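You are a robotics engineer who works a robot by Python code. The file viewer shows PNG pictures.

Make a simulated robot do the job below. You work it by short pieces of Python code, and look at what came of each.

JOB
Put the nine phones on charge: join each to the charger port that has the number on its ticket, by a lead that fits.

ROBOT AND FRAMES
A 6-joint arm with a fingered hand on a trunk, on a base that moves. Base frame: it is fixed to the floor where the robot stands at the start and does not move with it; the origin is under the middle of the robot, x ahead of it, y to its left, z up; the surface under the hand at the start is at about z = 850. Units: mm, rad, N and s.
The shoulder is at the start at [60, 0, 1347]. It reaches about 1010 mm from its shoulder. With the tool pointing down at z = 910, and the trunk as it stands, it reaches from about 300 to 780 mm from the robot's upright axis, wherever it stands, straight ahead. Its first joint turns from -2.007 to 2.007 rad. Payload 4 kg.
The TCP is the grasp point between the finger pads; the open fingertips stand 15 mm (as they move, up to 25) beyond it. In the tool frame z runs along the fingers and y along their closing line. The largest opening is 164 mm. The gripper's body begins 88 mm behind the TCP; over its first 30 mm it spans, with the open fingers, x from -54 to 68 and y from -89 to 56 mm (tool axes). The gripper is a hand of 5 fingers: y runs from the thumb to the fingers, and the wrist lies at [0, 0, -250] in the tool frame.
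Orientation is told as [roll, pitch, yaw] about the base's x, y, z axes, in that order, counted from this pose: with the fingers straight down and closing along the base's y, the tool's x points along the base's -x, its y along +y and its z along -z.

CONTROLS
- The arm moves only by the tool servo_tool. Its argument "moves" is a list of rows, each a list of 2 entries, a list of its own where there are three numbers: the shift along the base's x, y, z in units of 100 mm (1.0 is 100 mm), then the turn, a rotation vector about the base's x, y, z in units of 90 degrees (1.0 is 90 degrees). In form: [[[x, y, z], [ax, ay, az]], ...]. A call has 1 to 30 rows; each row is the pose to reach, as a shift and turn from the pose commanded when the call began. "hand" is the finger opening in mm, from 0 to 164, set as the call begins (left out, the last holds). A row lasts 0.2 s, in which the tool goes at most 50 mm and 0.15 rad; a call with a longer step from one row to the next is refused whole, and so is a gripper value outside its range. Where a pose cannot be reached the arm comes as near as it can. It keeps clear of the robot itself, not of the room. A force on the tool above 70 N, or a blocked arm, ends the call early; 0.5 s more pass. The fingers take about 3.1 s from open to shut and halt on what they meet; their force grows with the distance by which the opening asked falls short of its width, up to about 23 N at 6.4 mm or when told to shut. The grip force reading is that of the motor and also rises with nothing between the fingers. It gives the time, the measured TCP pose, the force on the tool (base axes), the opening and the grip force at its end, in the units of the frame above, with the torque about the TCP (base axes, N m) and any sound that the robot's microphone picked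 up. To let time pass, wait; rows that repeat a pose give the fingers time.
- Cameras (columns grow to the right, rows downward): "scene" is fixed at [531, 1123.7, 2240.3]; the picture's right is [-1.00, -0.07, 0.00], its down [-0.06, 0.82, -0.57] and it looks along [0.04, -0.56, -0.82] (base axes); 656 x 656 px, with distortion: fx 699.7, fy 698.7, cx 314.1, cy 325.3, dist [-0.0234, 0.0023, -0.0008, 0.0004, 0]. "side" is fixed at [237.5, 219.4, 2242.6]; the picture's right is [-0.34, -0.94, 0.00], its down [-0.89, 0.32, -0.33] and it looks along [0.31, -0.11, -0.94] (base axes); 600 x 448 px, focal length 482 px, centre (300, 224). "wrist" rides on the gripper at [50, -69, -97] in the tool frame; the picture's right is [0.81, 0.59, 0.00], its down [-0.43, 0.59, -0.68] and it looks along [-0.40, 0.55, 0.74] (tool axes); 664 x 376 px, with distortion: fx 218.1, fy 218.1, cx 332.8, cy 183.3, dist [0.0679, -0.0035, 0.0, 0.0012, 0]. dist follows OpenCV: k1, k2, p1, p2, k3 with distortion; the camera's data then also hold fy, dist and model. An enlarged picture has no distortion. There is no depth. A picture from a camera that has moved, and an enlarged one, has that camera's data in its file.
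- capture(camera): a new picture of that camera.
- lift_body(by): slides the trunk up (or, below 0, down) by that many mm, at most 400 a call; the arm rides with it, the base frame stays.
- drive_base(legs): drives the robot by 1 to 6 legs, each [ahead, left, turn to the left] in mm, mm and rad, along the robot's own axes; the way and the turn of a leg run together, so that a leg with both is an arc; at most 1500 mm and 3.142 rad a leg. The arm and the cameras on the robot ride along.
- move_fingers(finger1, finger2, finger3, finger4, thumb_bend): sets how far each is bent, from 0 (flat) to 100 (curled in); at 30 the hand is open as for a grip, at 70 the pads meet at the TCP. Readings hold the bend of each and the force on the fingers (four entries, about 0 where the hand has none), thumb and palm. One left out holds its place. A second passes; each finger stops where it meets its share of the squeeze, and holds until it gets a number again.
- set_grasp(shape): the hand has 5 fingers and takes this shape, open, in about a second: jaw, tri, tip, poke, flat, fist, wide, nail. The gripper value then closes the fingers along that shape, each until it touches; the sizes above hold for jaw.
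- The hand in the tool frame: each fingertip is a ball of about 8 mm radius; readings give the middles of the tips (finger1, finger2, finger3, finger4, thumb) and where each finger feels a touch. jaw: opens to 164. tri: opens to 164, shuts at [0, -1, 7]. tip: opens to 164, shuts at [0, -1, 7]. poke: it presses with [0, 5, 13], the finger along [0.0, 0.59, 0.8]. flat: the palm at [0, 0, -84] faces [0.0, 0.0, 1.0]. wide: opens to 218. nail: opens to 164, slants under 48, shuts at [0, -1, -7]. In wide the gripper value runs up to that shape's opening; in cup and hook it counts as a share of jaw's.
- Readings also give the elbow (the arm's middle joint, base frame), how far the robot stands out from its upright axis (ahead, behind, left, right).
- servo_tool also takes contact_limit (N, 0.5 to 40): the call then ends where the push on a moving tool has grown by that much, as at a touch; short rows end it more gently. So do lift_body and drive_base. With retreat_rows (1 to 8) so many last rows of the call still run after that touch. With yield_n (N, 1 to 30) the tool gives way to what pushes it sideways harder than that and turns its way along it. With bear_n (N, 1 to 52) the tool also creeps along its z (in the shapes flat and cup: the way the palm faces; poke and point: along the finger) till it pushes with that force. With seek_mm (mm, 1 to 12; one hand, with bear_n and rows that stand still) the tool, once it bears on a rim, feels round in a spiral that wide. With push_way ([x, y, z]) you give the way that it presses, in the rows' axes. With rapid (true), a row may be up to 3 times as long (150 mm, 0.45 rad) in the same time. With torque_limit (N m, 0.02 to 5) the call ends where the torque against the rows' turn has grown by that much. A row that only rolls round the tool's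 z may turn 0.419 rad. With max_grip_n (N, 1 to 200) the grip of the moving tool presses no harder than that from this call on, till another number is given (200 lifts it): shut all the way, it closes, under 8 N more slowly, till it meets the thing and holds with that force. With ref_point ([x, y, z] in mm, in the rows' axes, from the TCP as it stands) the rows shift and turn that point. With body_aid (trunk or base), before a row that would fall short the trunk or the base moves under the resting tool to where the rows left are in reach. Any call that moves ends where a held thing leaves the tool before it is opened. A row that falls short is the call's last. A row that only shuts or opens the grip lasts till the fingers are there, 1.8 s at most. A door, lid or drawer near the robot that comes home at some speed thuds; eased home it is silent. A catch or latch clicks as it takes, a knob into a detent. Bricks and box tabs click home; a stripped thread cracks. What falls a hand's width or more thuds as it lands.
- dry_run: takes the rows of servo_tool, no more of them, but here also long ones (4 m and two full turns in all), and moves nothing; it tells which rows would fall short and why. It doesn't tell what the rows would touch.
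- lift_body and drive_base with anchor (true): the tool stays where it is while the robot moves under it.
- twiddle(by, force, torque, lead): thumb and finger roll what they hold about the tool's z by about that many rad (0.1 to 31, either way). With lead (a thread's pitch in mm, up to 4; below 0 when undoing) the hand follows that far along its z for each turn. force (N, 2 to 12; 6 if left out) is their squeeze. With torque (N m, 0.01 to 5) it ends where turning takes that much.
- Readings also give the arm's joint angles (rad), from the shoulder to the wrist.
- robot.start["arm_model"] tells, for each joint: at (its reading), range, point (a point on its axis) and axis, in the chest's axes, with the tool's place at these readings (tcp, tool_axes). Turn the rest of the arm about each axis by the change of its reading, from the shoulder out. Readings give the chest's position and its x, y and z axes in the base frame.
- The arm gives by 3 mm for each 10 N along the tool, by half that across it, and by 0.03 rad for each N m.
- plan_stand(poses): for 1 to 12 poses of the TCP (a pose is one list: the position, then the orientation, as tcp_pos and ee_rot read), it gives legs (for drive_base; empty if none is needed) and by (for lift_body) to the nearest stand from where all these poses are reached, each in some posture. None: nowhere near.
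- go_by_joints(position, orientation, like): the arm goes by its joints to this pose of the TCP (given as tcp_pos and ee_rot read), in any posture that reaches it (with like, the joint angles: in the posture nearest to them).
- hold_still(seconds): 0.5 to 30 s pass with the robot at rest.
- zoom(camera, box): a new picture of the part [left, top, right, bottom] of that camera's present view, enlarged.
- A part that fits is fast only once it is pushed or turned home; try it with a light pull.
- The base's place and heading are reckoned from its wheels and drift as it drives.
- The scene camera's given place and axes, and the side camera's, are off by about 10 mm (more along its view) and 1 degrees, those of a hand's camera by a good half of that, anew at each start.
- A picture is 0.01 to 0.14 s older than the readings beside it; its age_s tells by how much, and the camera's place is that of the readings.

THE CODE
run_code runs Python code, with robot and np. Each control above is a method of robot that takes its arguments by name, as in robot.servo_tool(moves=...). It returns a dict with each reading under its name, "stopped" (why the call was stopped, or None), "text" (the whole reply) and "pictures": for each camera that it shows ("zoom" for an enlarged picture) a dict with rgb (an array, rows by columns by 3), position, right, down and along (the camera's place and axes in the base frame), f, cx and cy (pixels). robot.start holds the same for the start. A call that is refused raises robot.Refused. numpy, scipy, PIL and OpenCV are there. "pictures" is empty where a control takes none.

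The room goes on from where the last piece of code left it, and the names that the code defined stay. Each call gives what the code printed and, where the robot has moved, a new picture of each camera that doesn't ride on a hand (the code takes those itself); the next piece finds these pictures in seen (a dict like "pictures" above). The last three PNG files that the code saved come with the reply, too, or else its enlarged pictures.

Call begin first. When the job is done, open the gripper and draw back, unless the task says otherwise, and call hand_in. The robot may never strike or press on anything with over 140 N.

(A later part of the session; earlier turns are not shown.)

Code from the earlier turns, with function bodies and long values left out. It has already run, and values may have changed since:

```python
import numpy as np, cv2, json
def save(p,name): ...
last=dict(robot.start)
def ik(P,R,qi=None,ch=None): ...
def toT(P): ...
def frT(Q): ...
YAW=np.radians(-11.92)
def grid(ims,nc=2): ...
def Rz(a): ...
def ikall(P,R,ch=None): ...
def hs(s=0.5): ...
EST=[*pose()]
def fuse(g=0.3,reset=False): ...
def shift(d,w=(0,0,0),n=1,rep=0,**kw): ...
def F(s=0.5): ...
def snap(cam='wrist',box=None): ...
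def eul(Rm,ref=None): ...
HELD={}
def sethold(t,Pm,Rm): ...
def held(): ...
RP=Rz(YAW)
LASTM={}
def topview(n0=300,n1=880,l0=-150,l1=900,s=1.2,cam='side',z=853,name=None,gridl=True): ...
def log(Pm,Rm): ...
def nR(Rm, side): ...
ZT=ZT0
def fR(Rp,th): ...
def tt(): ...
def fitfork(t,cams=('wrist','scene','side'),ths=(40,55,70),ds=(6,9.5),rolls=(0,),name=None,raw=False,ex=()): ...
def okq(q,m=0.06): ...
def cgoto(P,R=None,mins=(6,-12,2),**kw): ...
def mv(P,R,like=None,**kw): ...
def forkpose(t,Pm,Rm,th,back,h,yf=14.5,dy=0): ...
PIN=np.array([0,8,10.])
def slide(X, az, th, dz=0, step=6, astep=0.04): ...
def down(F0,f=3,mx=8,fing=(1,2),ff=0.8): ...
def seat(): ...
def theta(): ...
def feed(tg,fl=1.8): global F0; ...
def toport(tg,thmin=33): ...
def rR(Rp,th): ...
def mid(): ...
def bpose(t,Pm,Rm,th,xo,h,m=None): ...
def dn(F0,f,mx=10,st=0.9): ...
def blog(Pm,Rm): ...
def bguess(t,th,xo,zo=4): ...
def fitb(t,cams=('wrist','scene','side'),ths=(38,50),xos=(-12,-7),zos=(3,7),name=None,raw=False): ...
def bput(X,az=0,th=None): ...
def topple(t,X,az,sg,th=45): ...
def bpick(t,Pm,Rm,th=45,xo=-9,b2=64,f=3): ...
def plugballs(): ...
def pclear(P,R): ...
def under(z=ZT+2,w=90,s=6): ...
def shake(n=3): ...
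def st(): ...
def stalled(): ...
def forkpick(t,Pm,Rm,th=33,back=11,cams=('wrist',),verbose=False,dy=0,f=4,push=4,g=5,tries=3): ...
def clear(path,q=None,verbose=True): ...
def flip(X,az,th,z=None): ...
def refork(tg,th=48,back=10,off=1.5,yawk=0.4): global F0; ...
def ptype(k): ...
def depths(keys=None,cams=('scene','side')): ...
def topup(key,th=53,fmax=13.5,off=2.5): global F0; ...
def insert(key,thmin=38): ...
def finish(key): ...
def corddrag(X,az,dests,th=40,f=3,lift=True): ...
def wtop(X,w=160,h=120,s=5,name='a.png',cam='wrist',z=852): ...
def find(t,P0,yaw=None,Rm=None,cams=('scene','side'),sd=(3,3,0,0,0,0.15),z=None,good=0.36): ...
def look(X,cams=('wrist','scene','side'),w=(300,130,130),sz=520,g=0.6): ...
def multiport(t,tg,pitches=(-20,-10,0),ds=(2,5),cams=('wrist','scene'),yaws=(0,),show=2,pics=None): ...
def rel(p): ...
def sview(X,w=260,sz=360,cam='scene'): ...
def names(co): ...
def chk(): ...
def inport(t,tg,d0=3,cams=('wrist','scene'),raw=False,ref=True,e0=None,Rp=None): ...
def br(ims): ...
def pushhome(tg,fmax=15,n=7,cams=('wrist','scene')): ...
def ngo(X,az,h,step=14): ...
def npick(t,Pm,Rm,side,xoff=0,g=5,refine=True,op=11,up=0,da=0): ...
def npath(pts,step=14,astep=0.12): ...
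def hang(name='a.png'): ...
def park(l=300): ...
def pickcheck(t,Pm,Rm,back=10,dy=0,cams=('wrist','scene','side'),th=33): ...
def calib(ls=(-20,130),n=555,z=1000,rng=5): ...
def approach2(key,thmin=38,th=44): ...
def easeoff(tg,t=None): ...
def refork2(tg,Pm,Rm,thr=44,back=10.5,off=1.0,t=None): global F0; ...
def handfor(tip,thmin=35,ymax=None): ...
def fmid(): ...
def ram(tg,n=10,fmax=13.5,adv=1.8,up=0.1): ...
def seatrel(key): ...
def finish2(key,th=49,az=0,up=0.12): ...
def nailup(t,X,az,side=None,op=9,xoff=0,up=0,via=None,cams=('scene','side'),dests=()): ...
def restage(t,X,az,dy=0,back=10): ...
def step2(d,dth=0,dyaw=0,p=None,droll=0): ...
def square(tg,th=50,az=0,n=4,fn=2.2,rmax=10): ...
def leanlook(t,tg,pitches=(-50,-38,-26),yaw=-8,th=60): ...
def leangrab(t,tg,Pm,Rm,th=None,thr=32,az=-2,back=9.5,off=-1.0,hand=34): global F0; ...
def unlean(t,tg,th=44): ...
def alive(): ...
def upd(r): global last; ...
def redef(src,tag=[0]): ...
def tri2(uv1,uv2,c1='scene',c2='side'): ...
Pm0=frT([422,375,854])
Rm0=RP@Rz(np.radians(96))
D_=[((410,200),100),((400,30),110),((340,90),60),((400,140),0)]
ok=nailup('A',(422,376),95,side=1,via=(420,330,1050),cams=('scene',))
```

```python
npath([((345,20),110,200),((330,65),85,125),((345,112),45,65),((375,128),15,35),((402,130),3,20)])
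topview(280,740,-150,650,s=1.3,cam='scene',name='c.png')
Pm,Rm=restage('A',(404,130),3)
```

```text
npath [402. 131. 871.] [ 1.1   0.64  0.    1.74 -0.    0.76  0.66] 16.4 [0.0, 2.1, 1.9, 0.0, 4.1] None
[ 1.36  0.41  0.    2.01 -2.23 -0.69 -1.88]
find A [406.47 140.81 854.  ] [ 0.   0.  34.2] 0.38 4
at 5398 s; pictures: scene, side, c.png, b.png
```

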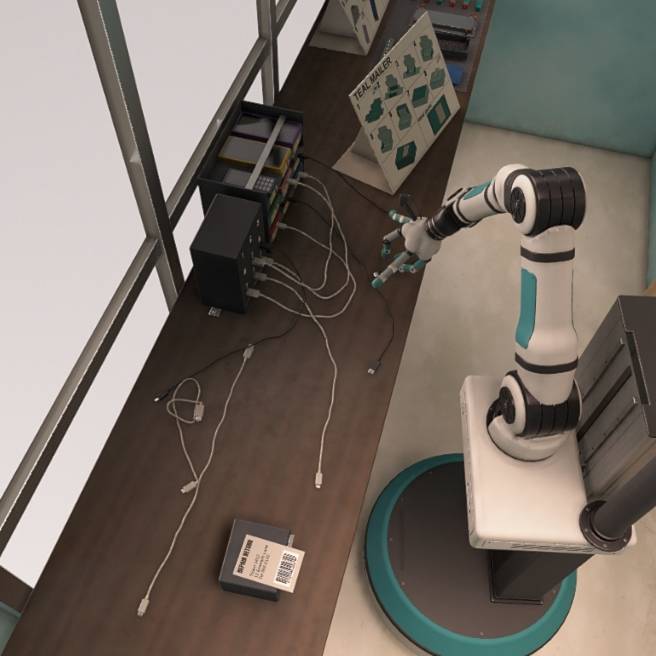

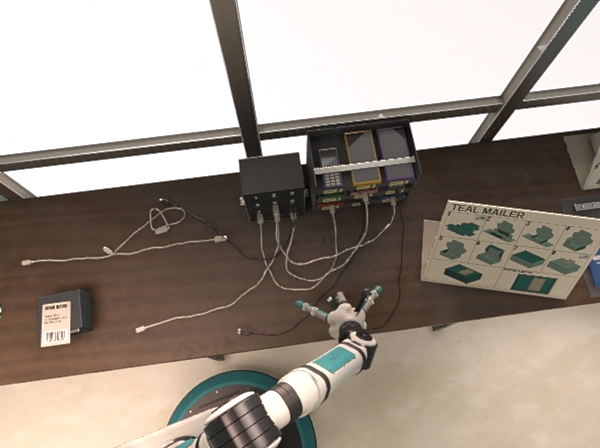

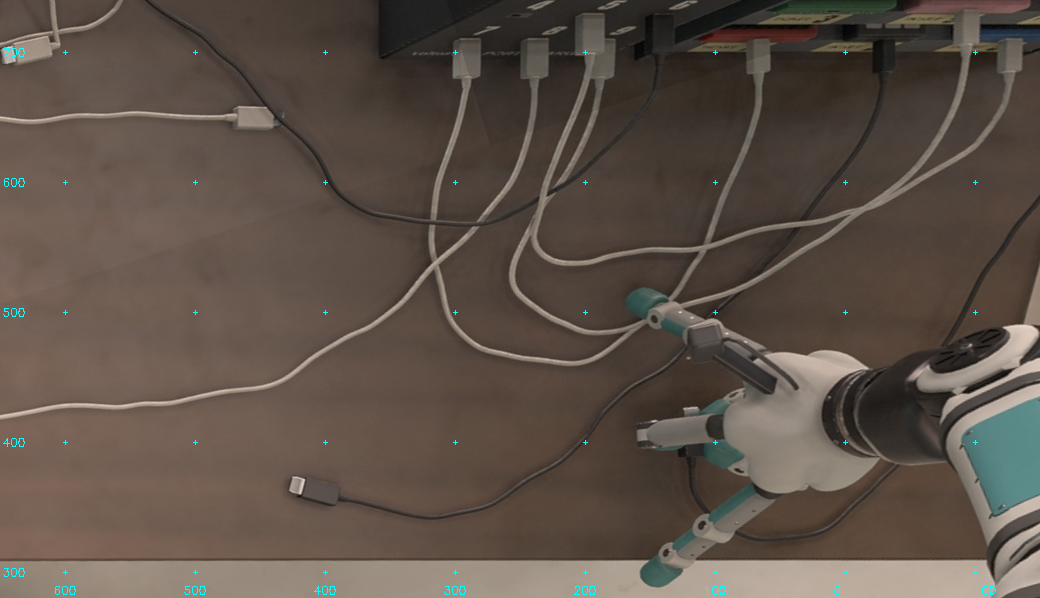

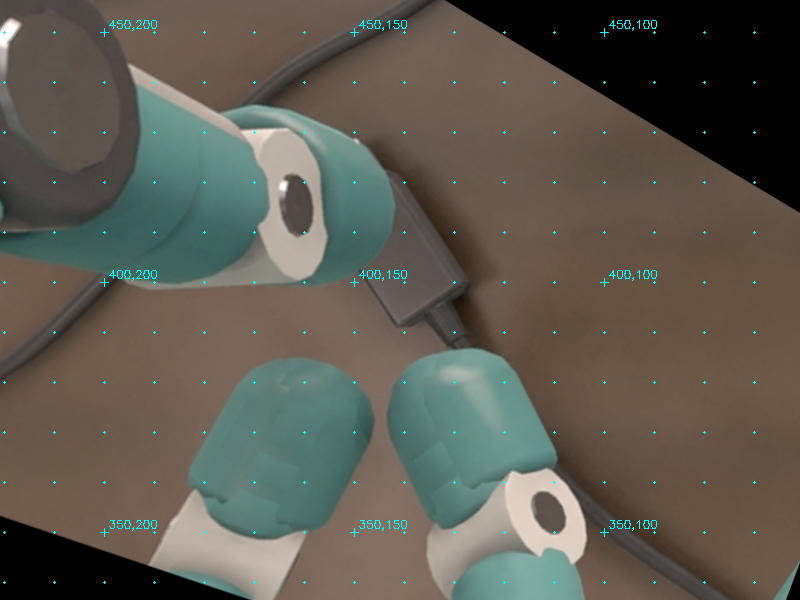

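```python
def pick2(t,Pm,Rm,back=9,dy=0,th=35,press=6,lift=16,cams=('wrist','scene')):
    Pm,Rm=forkpick(t,Pm,Rm,back=back,dy=dy,th=th,f=5,tries=2);ims=list(LASTM['pick']);print('stalled',stalled())
    if stalled():
        for k in range(5):
            shift([0,0,-0.8],rep=1,g=0.1);Fm=F()
            if Fm[2]>press: break
        shift([0,0,lift],n=3,rep=1);hs();st()
        ims+=fitfork(t,cams=cams,ths=(32,44),ds=(9.5,));seat()
    save(grid(br(ims)),'a.png');return Pm,Rm
P,R=forkpose('A',Pm,Rm,35,9,45,dy=-5);print(ik(P,R,np.array(last['joint angles'])))
cgoto(P,R,step=12,astep=0.06);hs()
Pm,Rm=pick2('A',Pm,Rm,dy=-5)
```

```text
(array([ 1.38,  0.63,  0.  ,  1.79, -2.36, -0.94, -2.2 ]), 4.1005566437662627e-13)
find A [403.55 139.27 854.  ] [ 0.   0.  33.1] 0.37 2
b [69.0, 69.0, 67.0] f [0.9, 1.1, 0.1] tips [[-15.3, -8.2, 3.1], [-13.9, 7.9, 2.6], [-1.2, -1.8, 14.7]] touch [[-13.9, -3.3, -0.3], [-13.1, 2.2, -1.2], None] F [-0.1  0.4  0.5]
    [24.0, 69.0, 69.0, 24.0, 67.0] [[7.9, 8.1, 5.4], [-8.2, 8.4, 5.7]] [0.3, -9.6, 3.6] [0.9, 1.1] 4.5 13.2
stalled True
    [24.0, 70.0, 70.0, 24.0, 67.0] [[8.0, 8.2, 4.5], [-8.1, 8.0, 4.3]] [0.6, -8.9, 3.5] [0.4, 0.6] 5.2 13.4
[0.31, 0.17]
held [-2.8 -6.6 28.5] rear [-1.   1.2 17. ] theta 56.2 rel rpy [30.6  0.   7.3] world [33.1 21.1 35.7] 0.35
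   fingers behind face 14.3, above axis 0.7, side -1.3 [0.4, 0.6]
at 5437 s; pictures: scene, side, a.png
```

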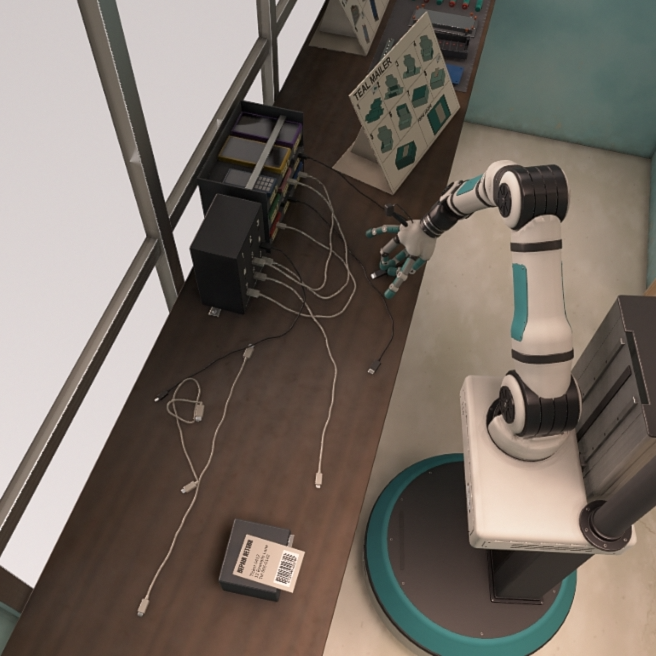

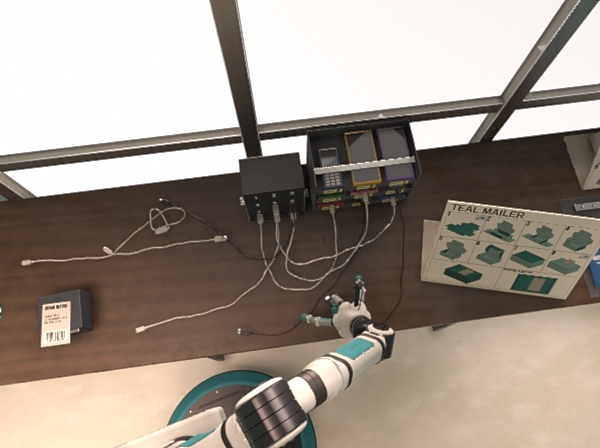

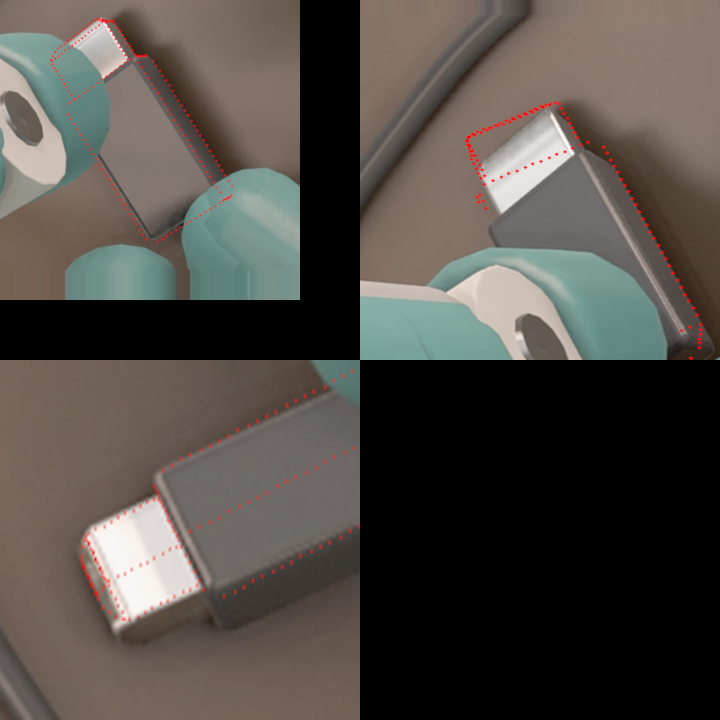

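```python
shift([0,0,-13],n=3,rep=1);shift([0,0,0],rep=2,hand=19);shift([0,0,22],n=2,rep=1);hs();HELD.clear()
Pm,Rm,ims=find('A',Pm+Rm[:,0]*4,Rm=Rm,cams=('wrist','scene'),sd=(4,4,0,0,0,0.15))
wtop(toT(Pm)[:2]-[10,0],name='b.png',cam='scene')
Pm,Rm=pickcheck('A',Pm,Rm,back=9,dy=0,cams=('wrist','scene'))
```

```text
find A [411.97 149.3  854.  ] [ 0.   0.  36.4] 0.3 9
find A [410.58 145.5  854.  ] [ 0.   0.  36.8] 0.4 2
b [69.0, 69.0, 68.0] f [3.2, 4.0, 0.0] tips [[-13.9, -7.6, 0.9], [-11.9, 7.2, 1.7], [1.8, -0.4, 13.3]] touch [[-9.9, -2.8, -4.5], [-10.6, 1.6, -4.6], None] F [1.4 0.3 4.6]
    [0.0, 69.0, 69.0, 0.0, 68.0] [[7.0, 9.1, 7.4], [-7.8, 7.0, 7.8]] [-0.2, -10.8, 5.5] [3.2, 4.0] 0.0 6.5
find A [413.63 150.53 854.  ] [ 0.   0.  42.9] 0.36 9
b [70.0, 69.0, 66.0] f [0.6, 0.7, 0.0] tips [[-15.4, -6.7, 6.9], [-16.5, 7.1, 6.0], [0.4, -0.9, 19.4]] touch [[-13.8, -1.7, 1.1], [-14.6, 2.4, 1.7], None] F [0.  0.1 0.2]
    [24.0, 70.0, 69.0, 24.0, 66.0] [[6.7, 8.6, 4.7], [-7.1, 9.9, 4.9]] [1.0, -11.4, 2.1] [0.6, 0.7] 5.3 16.4
stalled True
    [24.0, 70.0, 69.0, 24.0, 66.0] [[6.7, 8.6, 4.7], [-7.1, 9.9, 4.9]] [1.0, -11.4, 2.1] [0.6, 0.6] 5.4 16.4
[0.35, 0.28, 0.18]
held [-2.9 -6.3 22.7] rear [-1.5  5.5 15.2] theta 32.3 rel rpy [-4.3  0.   5.7] world [-4.3  1.3 48.9] 0.37
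   fingers behind face 8.8, above axis 6.7, side 0.9 [0.6, 0.6]
at 5496 s; pictures: scene, side, b.png, a.png
```

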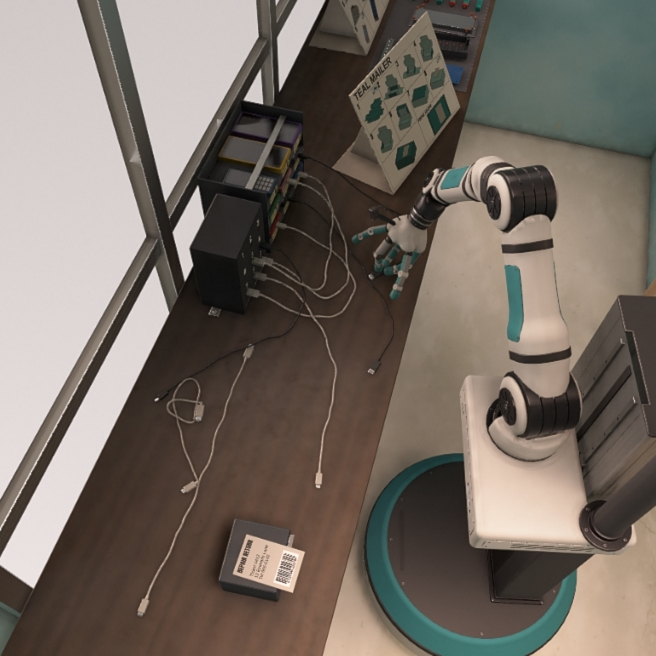

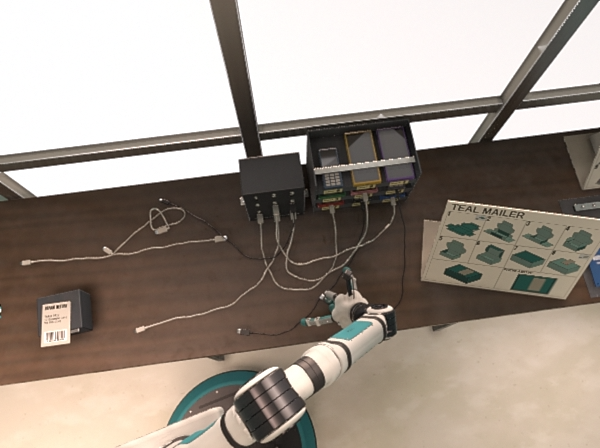

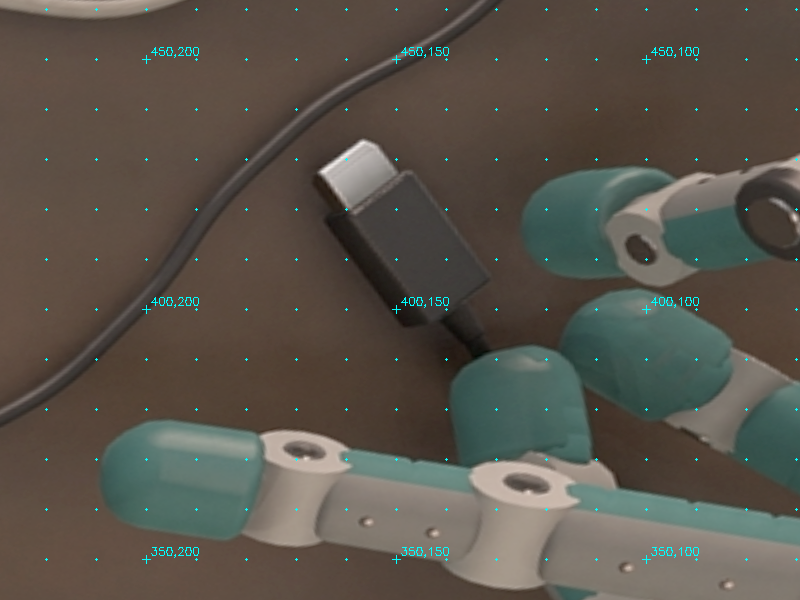

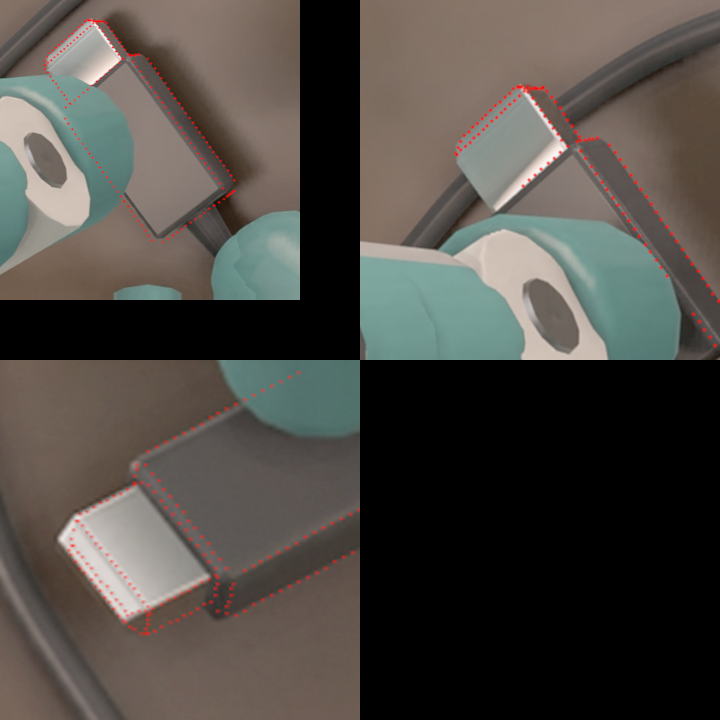

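```python
def putback(t):
    Pq,Rq=held();c=Pq.copy();yaw=np.arctan2(Rq[1,0],Rq[0,0])
    cz=(np.array(last['fingertips'][1])+np.array(last['fingertips'][2]))/2;z=(EST[0]+EST[1]@cz)[2]
    shift([0,0,-(z-ZT-9)],n=3,rep=1);shift([0,0,0],rep=2,hand=19);shift([0,0,16],n=2,rep=1);hs();HELD.clear()
    Pm,Rm,ims=find(t,c,yaw=yaw,cams=('wrist',),sd=(4,4,0,0,0,0.2));return Pm,Rm
def quality(t):
    v=seat();e=eul(fR(np.eye(3),theta())@HELD['R'],np.eye(3));ff=last['finger forces']
    return v[0]<11 and -v[2]<4.5 and min(ff[1:3])>0.75 and 30<theta()<52 and abs(e[2])<10 and (t=='B' or abs(e[0])<14)
def fpick(t,Pm,Rm,th=33,back=10,dy=0,f=4,push=4,ws=(15,11,6),dz=0.8,g=5,verbose=True):
    shift([0,0,0],rep=0,hand=19,max_grip_n=5)
    P,R=forkpose(t,Pm,Rm,th,back,24,dy=dy);cgoto(P,R,step=12,astep=0.06);hs()
    Pm,Rm,ims=find(t,Pm,Rm=Rm,cams=('wrist',),sd=(2.5,2,0,0,0,0.08),good=0.3)
    P,R=forkpose(t,Pm,Rm,th,back,11,dy=dy);cgoto(P,R,step=8,g=0.2);F0=F()
    down(F0,f=1.5,mx=10,ff=0.5)
    if push: shift(Rm[:,0]*push+[0,0,0.7],n=3,rep=1,g=0.1);Pm=Pm+Rm[:,0]*max(0,push-4);hs()
    for w in ws:
        shift([0,0,-dz if not stalled() else -0.3],rep=1,hand=w,g=0.1,max_grip_n=g);hs()
        if not stalled(): down(F0,f,4,ff=99)
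        if verbose: log(Pm,Rm);print('      w',last['grip_width'],last['finger_force'])
    sethold(t,Pm+Rm[:,0]*3,Rm)
    shift([0,0,14],n=3,rep=1);hs();st()
    if max(last['finger forces'][1:3])<0.25: return False,ims
    ims+=fitfork(t,cams=('wrist','scene'),ths=(32,44),ds=(9.5,));return quality(t),ims
slide((372,108),22,32,step=5);st()
Pm,Rm=putback('A');wtop(toT(Pm)[:2]-[10,0],name='b.png',cam='scene')
ok,ims=fpick('A',Pm,Rm,th=33,back=10,f=6);print(ok)
save(grid(br(ims)),'a.png')
```

```text
slide [371.5 107.8 870.7] [0.1, 0.6, 0.7, 0.0, 0.1]
    [24.0, 70.0, 69.0, 24.0, 66.0] [[6.7, 8.6, 4.7], [-7.1, 9.9, 4.9]] [1.0, -11.4, 2.1] [0.6, 0.7] 5.1 16.4
find A [388.09 121.16 854.  ] [ 0.   0.  36.1] 0.4 2
find A [386.94 121.35 854.  ] [ 0.   0.  35.9] 0.34 2
b [67.0, 67.0, 66.0] f [4.1, 2.4, 0.1] tips [[-17.7, -10.0, 0.6], [-17.9, 8.3, 0.5], [4.6, -0.2, 14.8]] touch [[-15.3, -5.9, -8.2], [-17.6, 6.2, -7.3], None] F [-0.4 -1.7  6.2]
      w 14.6 0.1
b [70.0, 69.0, 67.0] f [0.8, 1.8, 0.0] tips [[-15.0, -8.8, 2.8], [-15.6, 7.9, 3.2], [-1.9, -0.2, 13.1]] touch [[-13.9, -3.8, -1.1], [-17.0, 4.4, -1.7], None] F [-0.1 -0.2  1.1]
      w 13.5 5.6
b [70.0, 70.0, 67.0] f [0.6, 2.2, 0.0] tips [[-13.8, -8.4, 3.3], [-14.5, 7.4, 3.6], [-1.8, -0.6, 11.9]] touch [[-12.0, -3.2, 1.3], [-14.9, 4.8, -3.3], None] F [-0.5  0.9  1.3]
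      w 11.8 5.3
    [23.0, 70.0, 70.0, 16.0, 67.0] [[7.6, 6.4, 5.4], [-6.9, 8.8, 5.0]] [-0.2, -8.4, 4.8] [0.3, 0.4] 5.0 11.8
[0.23, 0.12]
held [ -2.4 -10.1  28. ] rear [-1.2 -2.7 16.2] theta 58.0 rel rpy [-32.9   0.    4.6] world [-30.7  24.8  41. ] 0.28
   fingers behind face 14.8, above axis -2.7, side -1.2 [0.3, 0.4]
False
at 5534 s; pictures: scene, side, b.png, a.png
```

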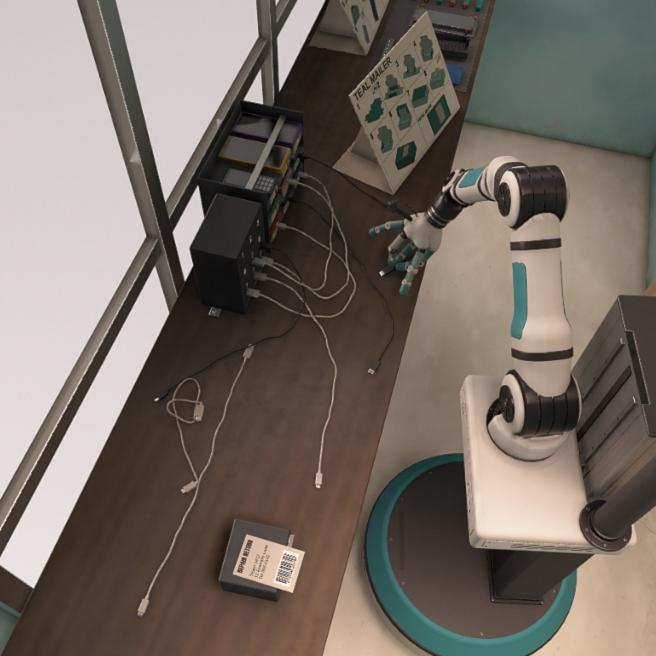

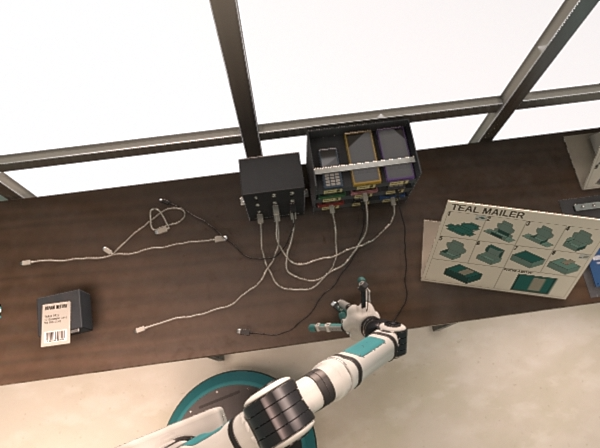

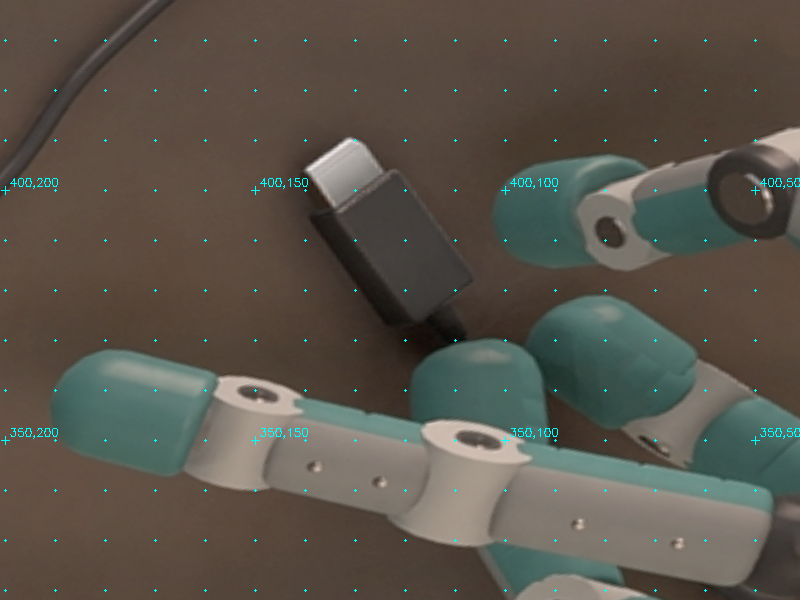

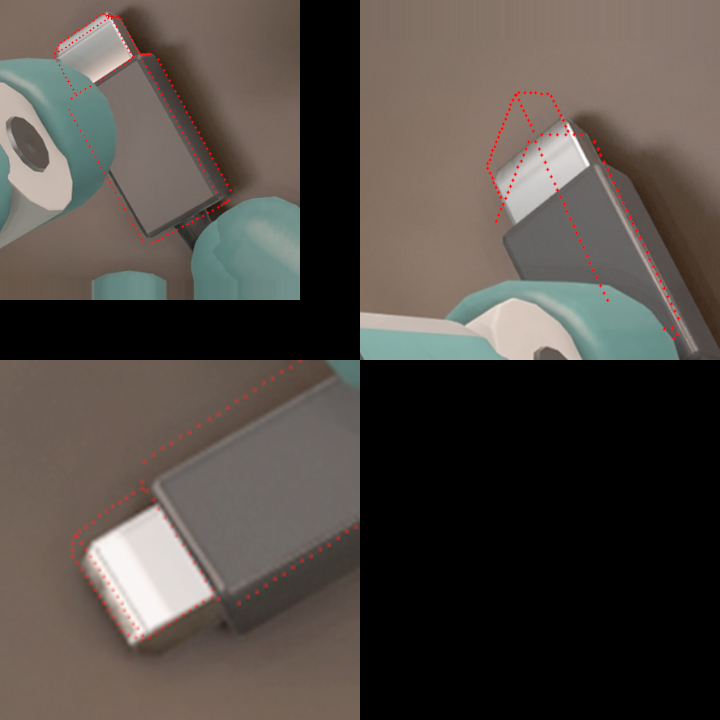

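```python
shift([0,0,-11],n=3,rep=1);hs()
print(toT(EST[0]+EST[1]@PIN).round(1))
slide((330,100),15,35,step=5)
slide((298,98),8,38,step=4);st()
wtop((320,90),name='b.png',cam='scene');wtop((320,100),name='a.png',cam='wrist')
```

```text
[378.  113.6 855.3]
slide [329.7 100.  855.5] [0.0, 0.7, 1.2, 0.1, 0.1]
slide [298.   98.  855.6] [0.1, 0.6, 1.2, 0.0, 0.0]
    [23.0, 70.0, 70.0, 16.0, 67.0] [[7.6, 6.4, 5.4], [-6.9, 8.8, 5.0]] [-0.2, -8.4, 4.8] [0.6, 1.2] 5.1 11.8
at 5541 s; pictures: scene, side, b.png, a.png
```

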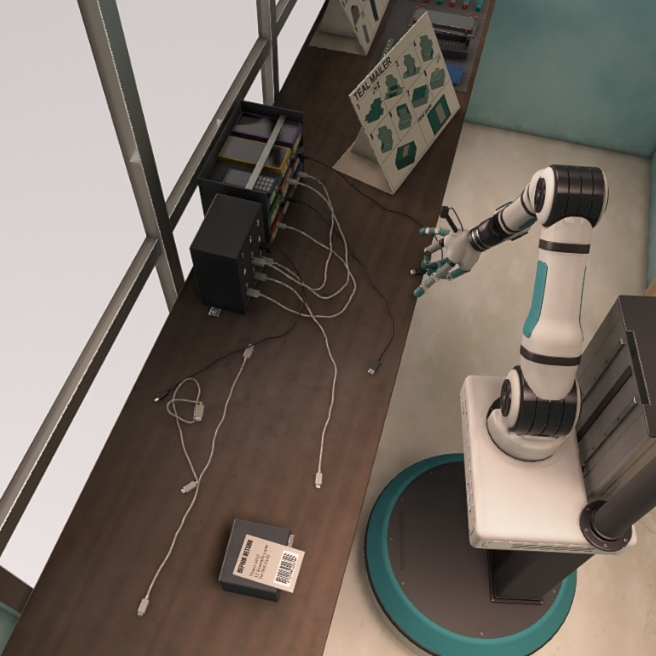

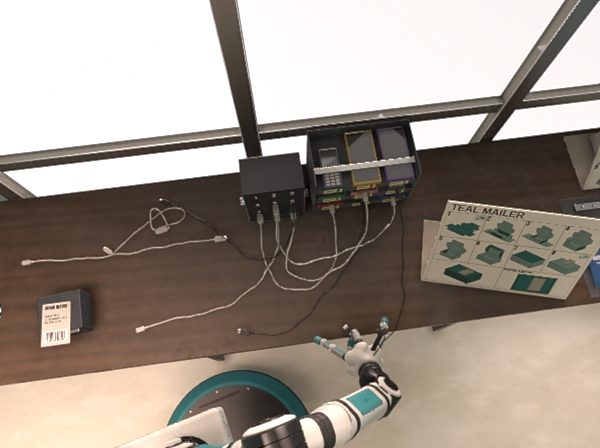

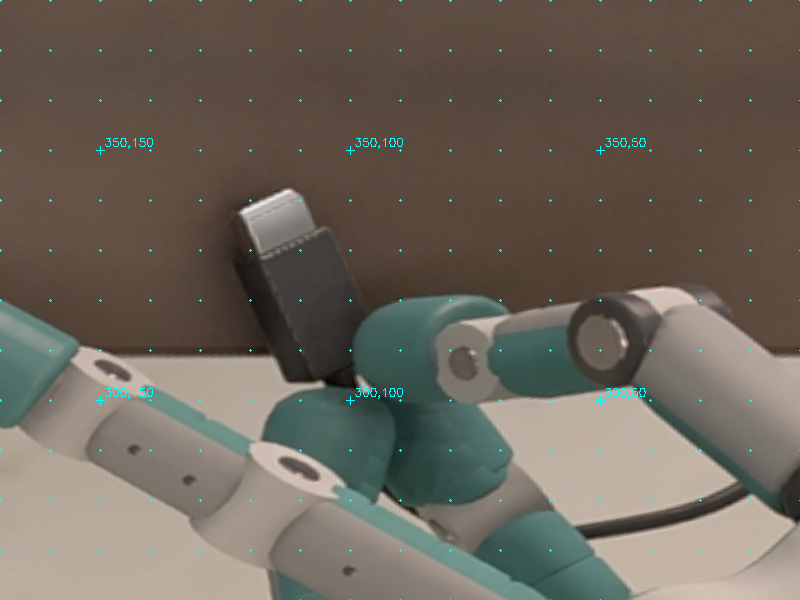

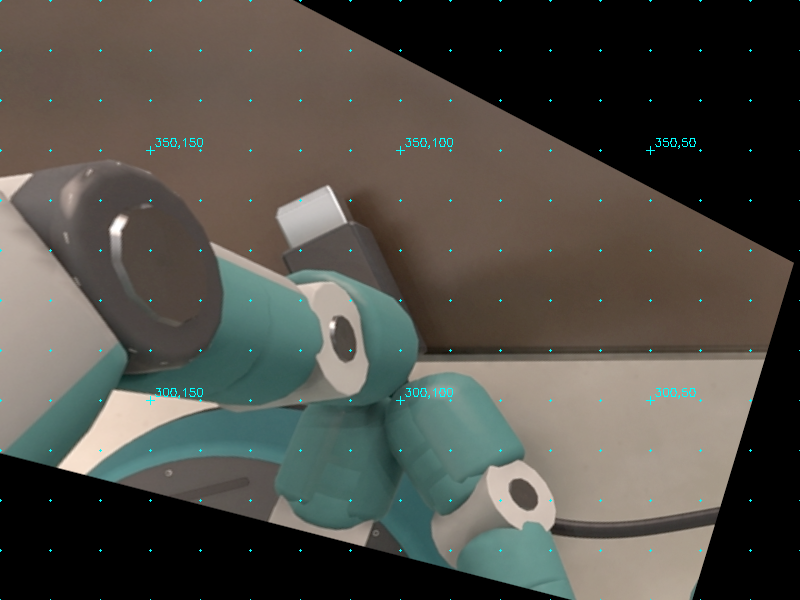

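```python
shift([0,0,0],rep=2,hand=20);hs();shift([0,0,18],n=3,rep=1);hs();HELD.clear()
Pm,Rm,ims=find('A',frT([318,110,854]),yaw=YAW+np.radians(22),cams=('wrist',),sd=(3,3,0,0,0,0.15))
save(grid(br(ims)),'c.png')
wtop((320,90),name='b.png',cam='scene');wtop((320,100),name='a.png',cam='wrist')
```

```text
find A [317.79 118.14 854.  ] [ 0.   0.  21.8] 0.2 9
at 5548 s; pictures: scene, side, c.png, b.png, a.png
```

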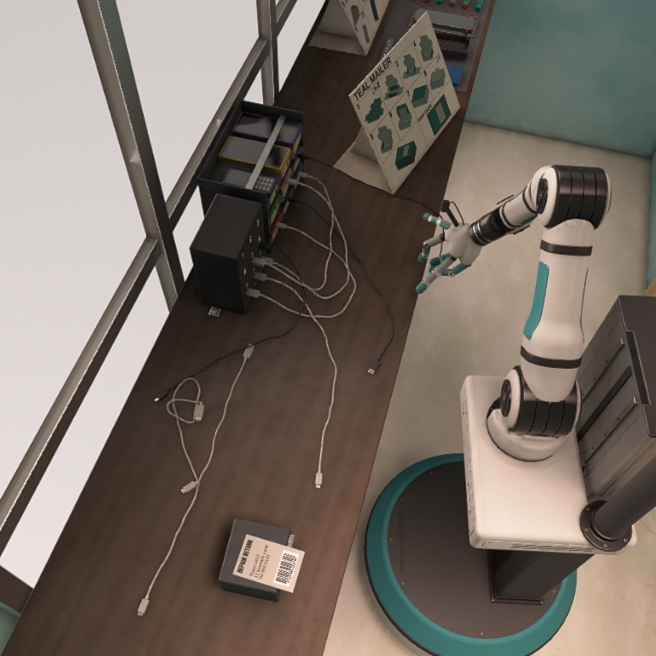

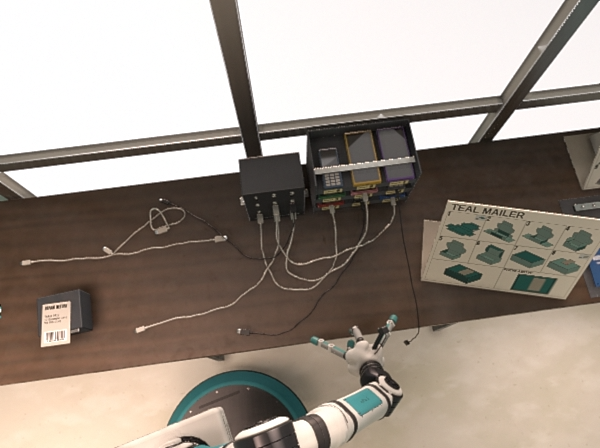

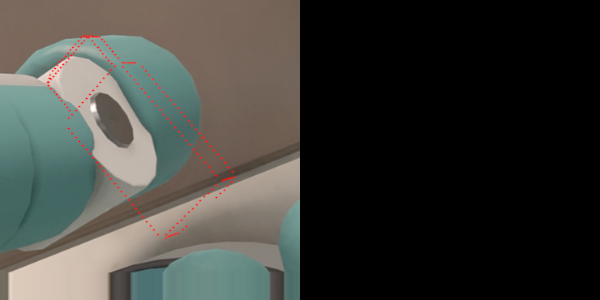

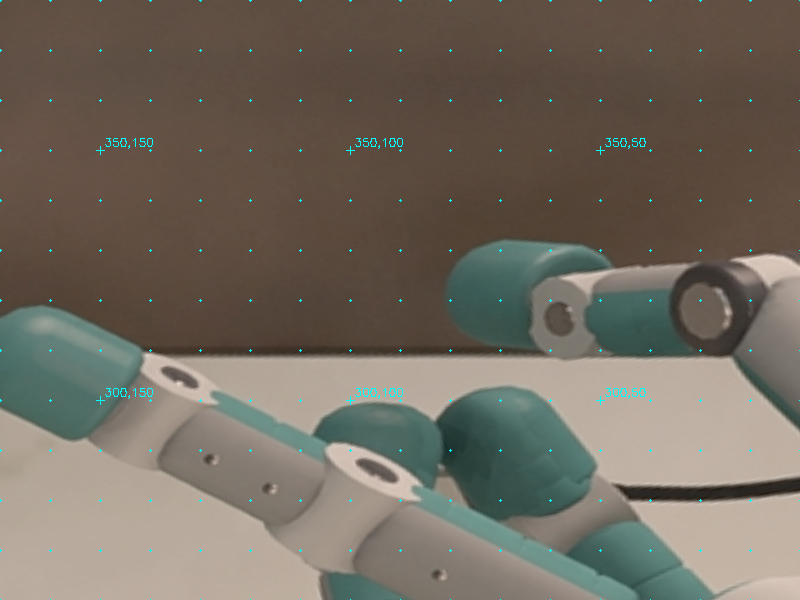

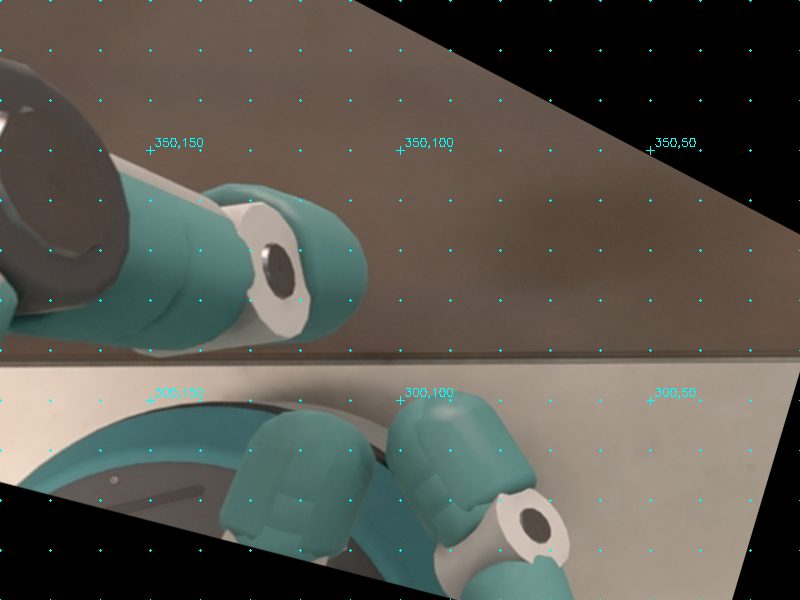

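```python
cgoto(frT([400,250,1020]),step=20);hs()
a=topview(180,720,-200,100,s=1.6,cam='scene');b=topview(180,720,-200,100,s=1.6,cam='side');save(np.hstack([a,b]),'a.png')
ims=depths([('p',4)]);save(np.hstack(ims),'b.png')
```

```text
('p', 4) tip [ 9.5 -0.1 -0.4] of 9 [-4.8  0.1  0.2] 0.34
at 5552 s; pictures: scene, side, a.png, b.png
```

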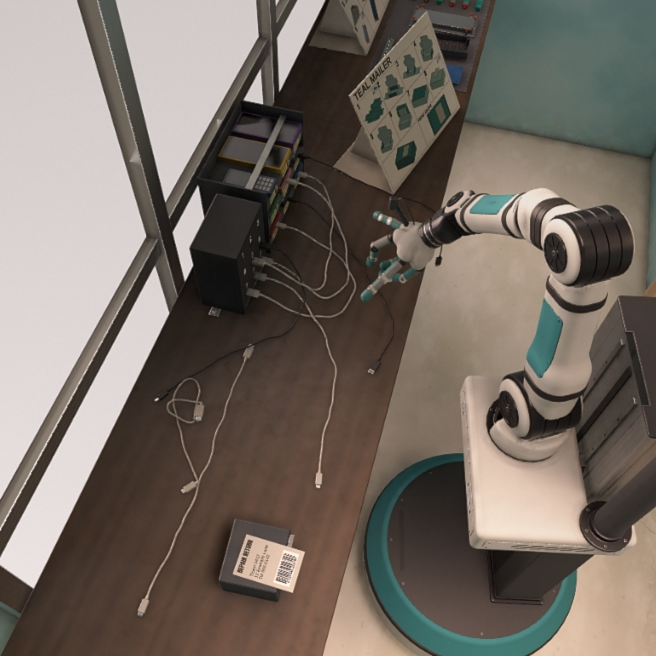

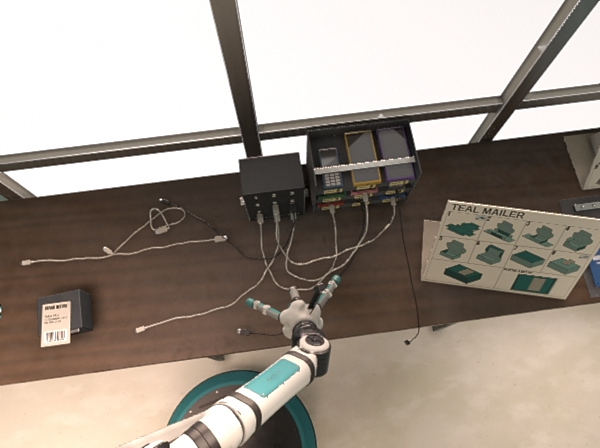

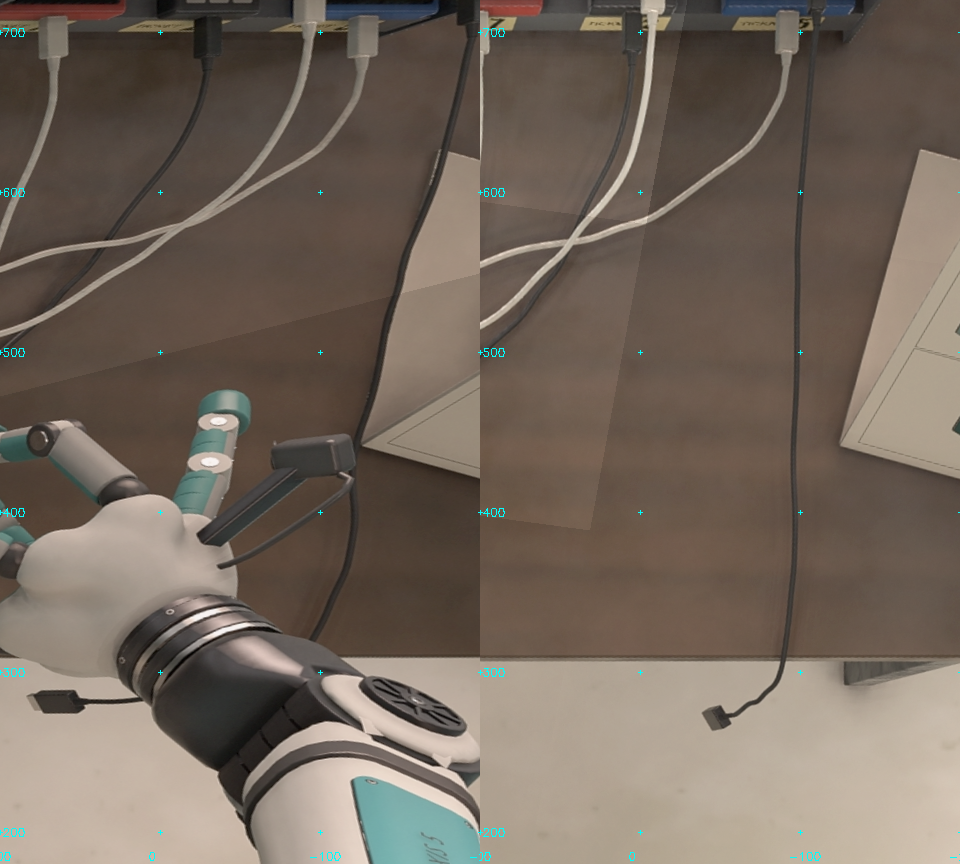

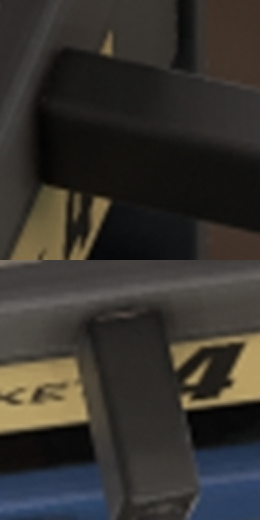

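```python
R=nR(RP,1);P=frT([345,-88,872]);qs=ikall(P+[0,0,80],R);print([q.round(2) for q in qs]);print(np.round(clear([(P,R)],q=qs[0])))
shift([0,0,0],rep=0,hand=34)
qv,e=ik(frT([370,100,1040]),R,qs[0])
for k in range(3):
    try: mv(frT([370,100,1040]),R,like=qv);break
    except robot.Refused as ex: print(ex);hs();fuse(reset=True)
cgoto(P+[0,0,70],R,step=20);cgoto(P+[0,0,30],R,step=10);hs()
save(np.hstack(look(P,w=(376,500,440))),'a.png');wtop((345,-88),z=872,name='b.png')
```

```text
[array([ 1.37,  0.96,  0.  ,  0.96, -0.  ,  1.22,  0.44])]
clear sign/table/faces [ 69.   6. 195.] q [ 1.37  1.06  0.    0.98 -0.    1.1   0.44]
[ 69.   6. 195.]
at 5567 s; pictures: scene, side, a.png, b.png
```

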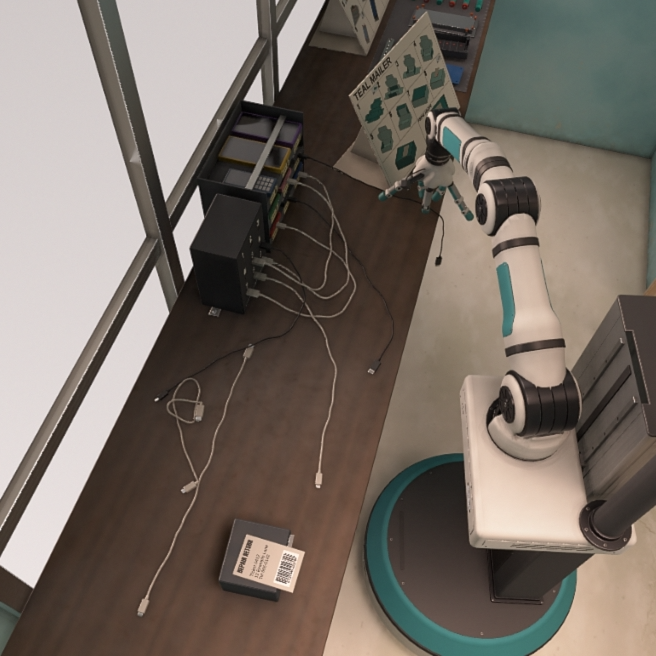

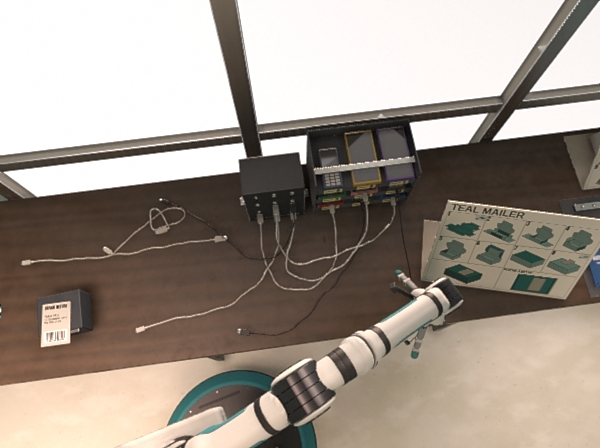

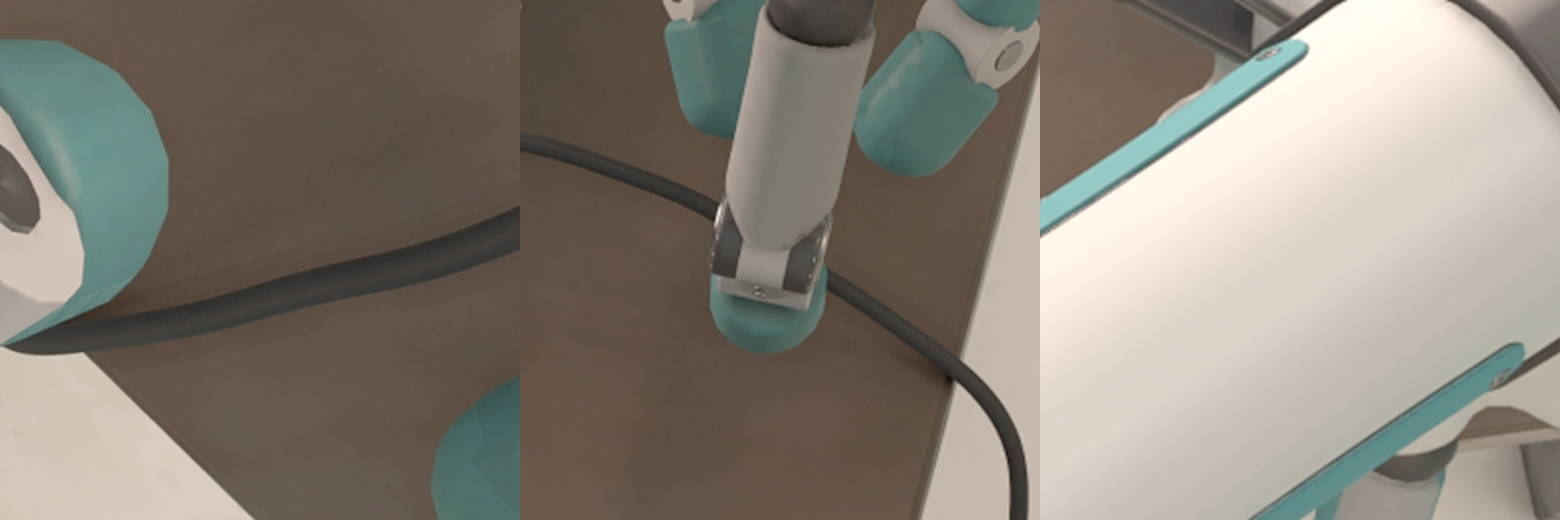

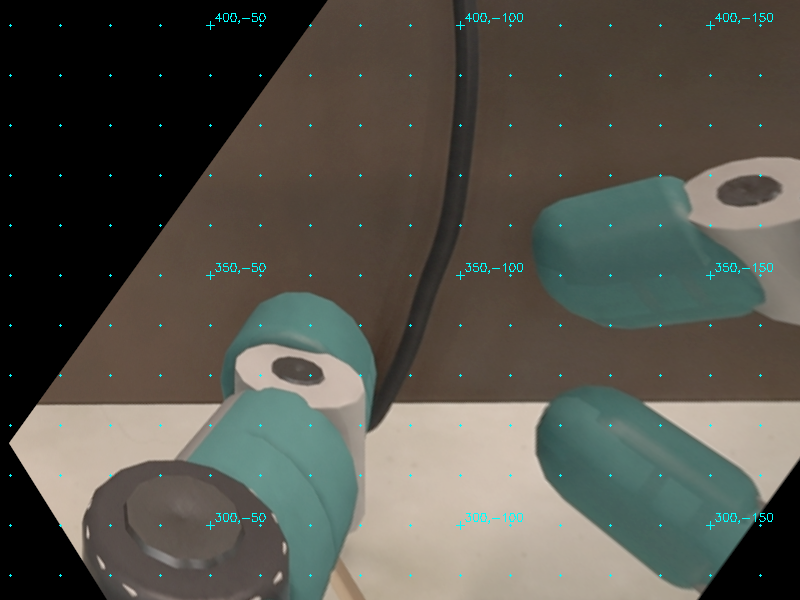

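```python
cgoto(frT([348,-91,875]),R,step=8);hs()
shift([0,0,0],rep=2,hand=0,max_grip_n=5);hs();st();print(last['touch'])
a=look(frT([348,-91,870]),cams=('wrist','scene'),w=(376,500))
shift(frT([10,0,40]),n=5,rep=1);hs();st()
a+=look(EST[0],cams=('wrist','scene'),w=(376,650));save(grid(a),'a.png')
```

```text
[20.0, 66.0, 66.0, 22.0, 70.0] [[4.4, 6.0, 10.6], [-5.5, 6.1, 10.3]] [-0.8, -5.4, 9.9] [0.1, 0.1] 5.1 0.0
Traceback (most recent call last):
  File "code406", line 2, in <module>
    shift([0,0,0],rep=2,hand=0,max_grip_n=5);hs();st();print(last['touch'])
                                                             ~~~~^^^^^^^^^
KeyError: 'touch'
at 5572 s; pictures: scene, side
```

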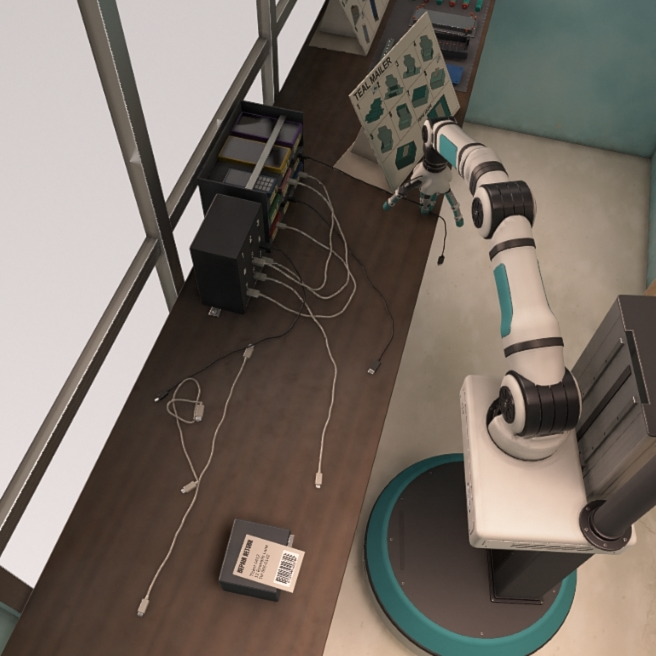

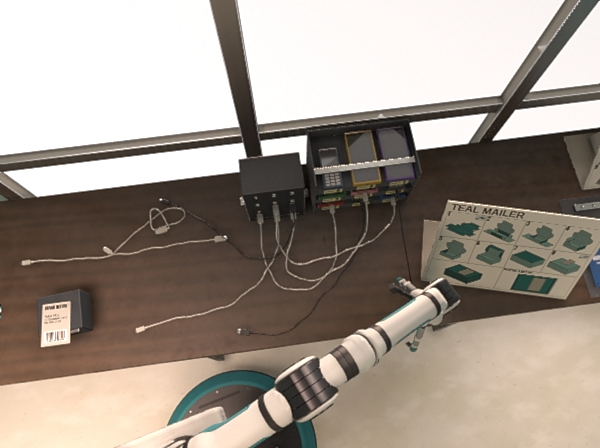

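```python
a=look(frT([348,-91,870]),cams=('wrist','scene'),w=(376,500))
shift(frT([10,0,40]),n=5,rep=1);hs();st()
a+=look(EST[0],cams=('wrist','scene'),w=(376,650));save(grid(a),'a.png')
```

```text
[22.0, 66.0, 66.0, 24.0, 70.0] [[4.4, 6.0, 10.6], [-5.5, 6.1, 10.3]] [-0.8, -5.4, 9.9] [0.1, 0.0] 5.1 0.0
at 5574 s; pictures: scene, side, a.png
```

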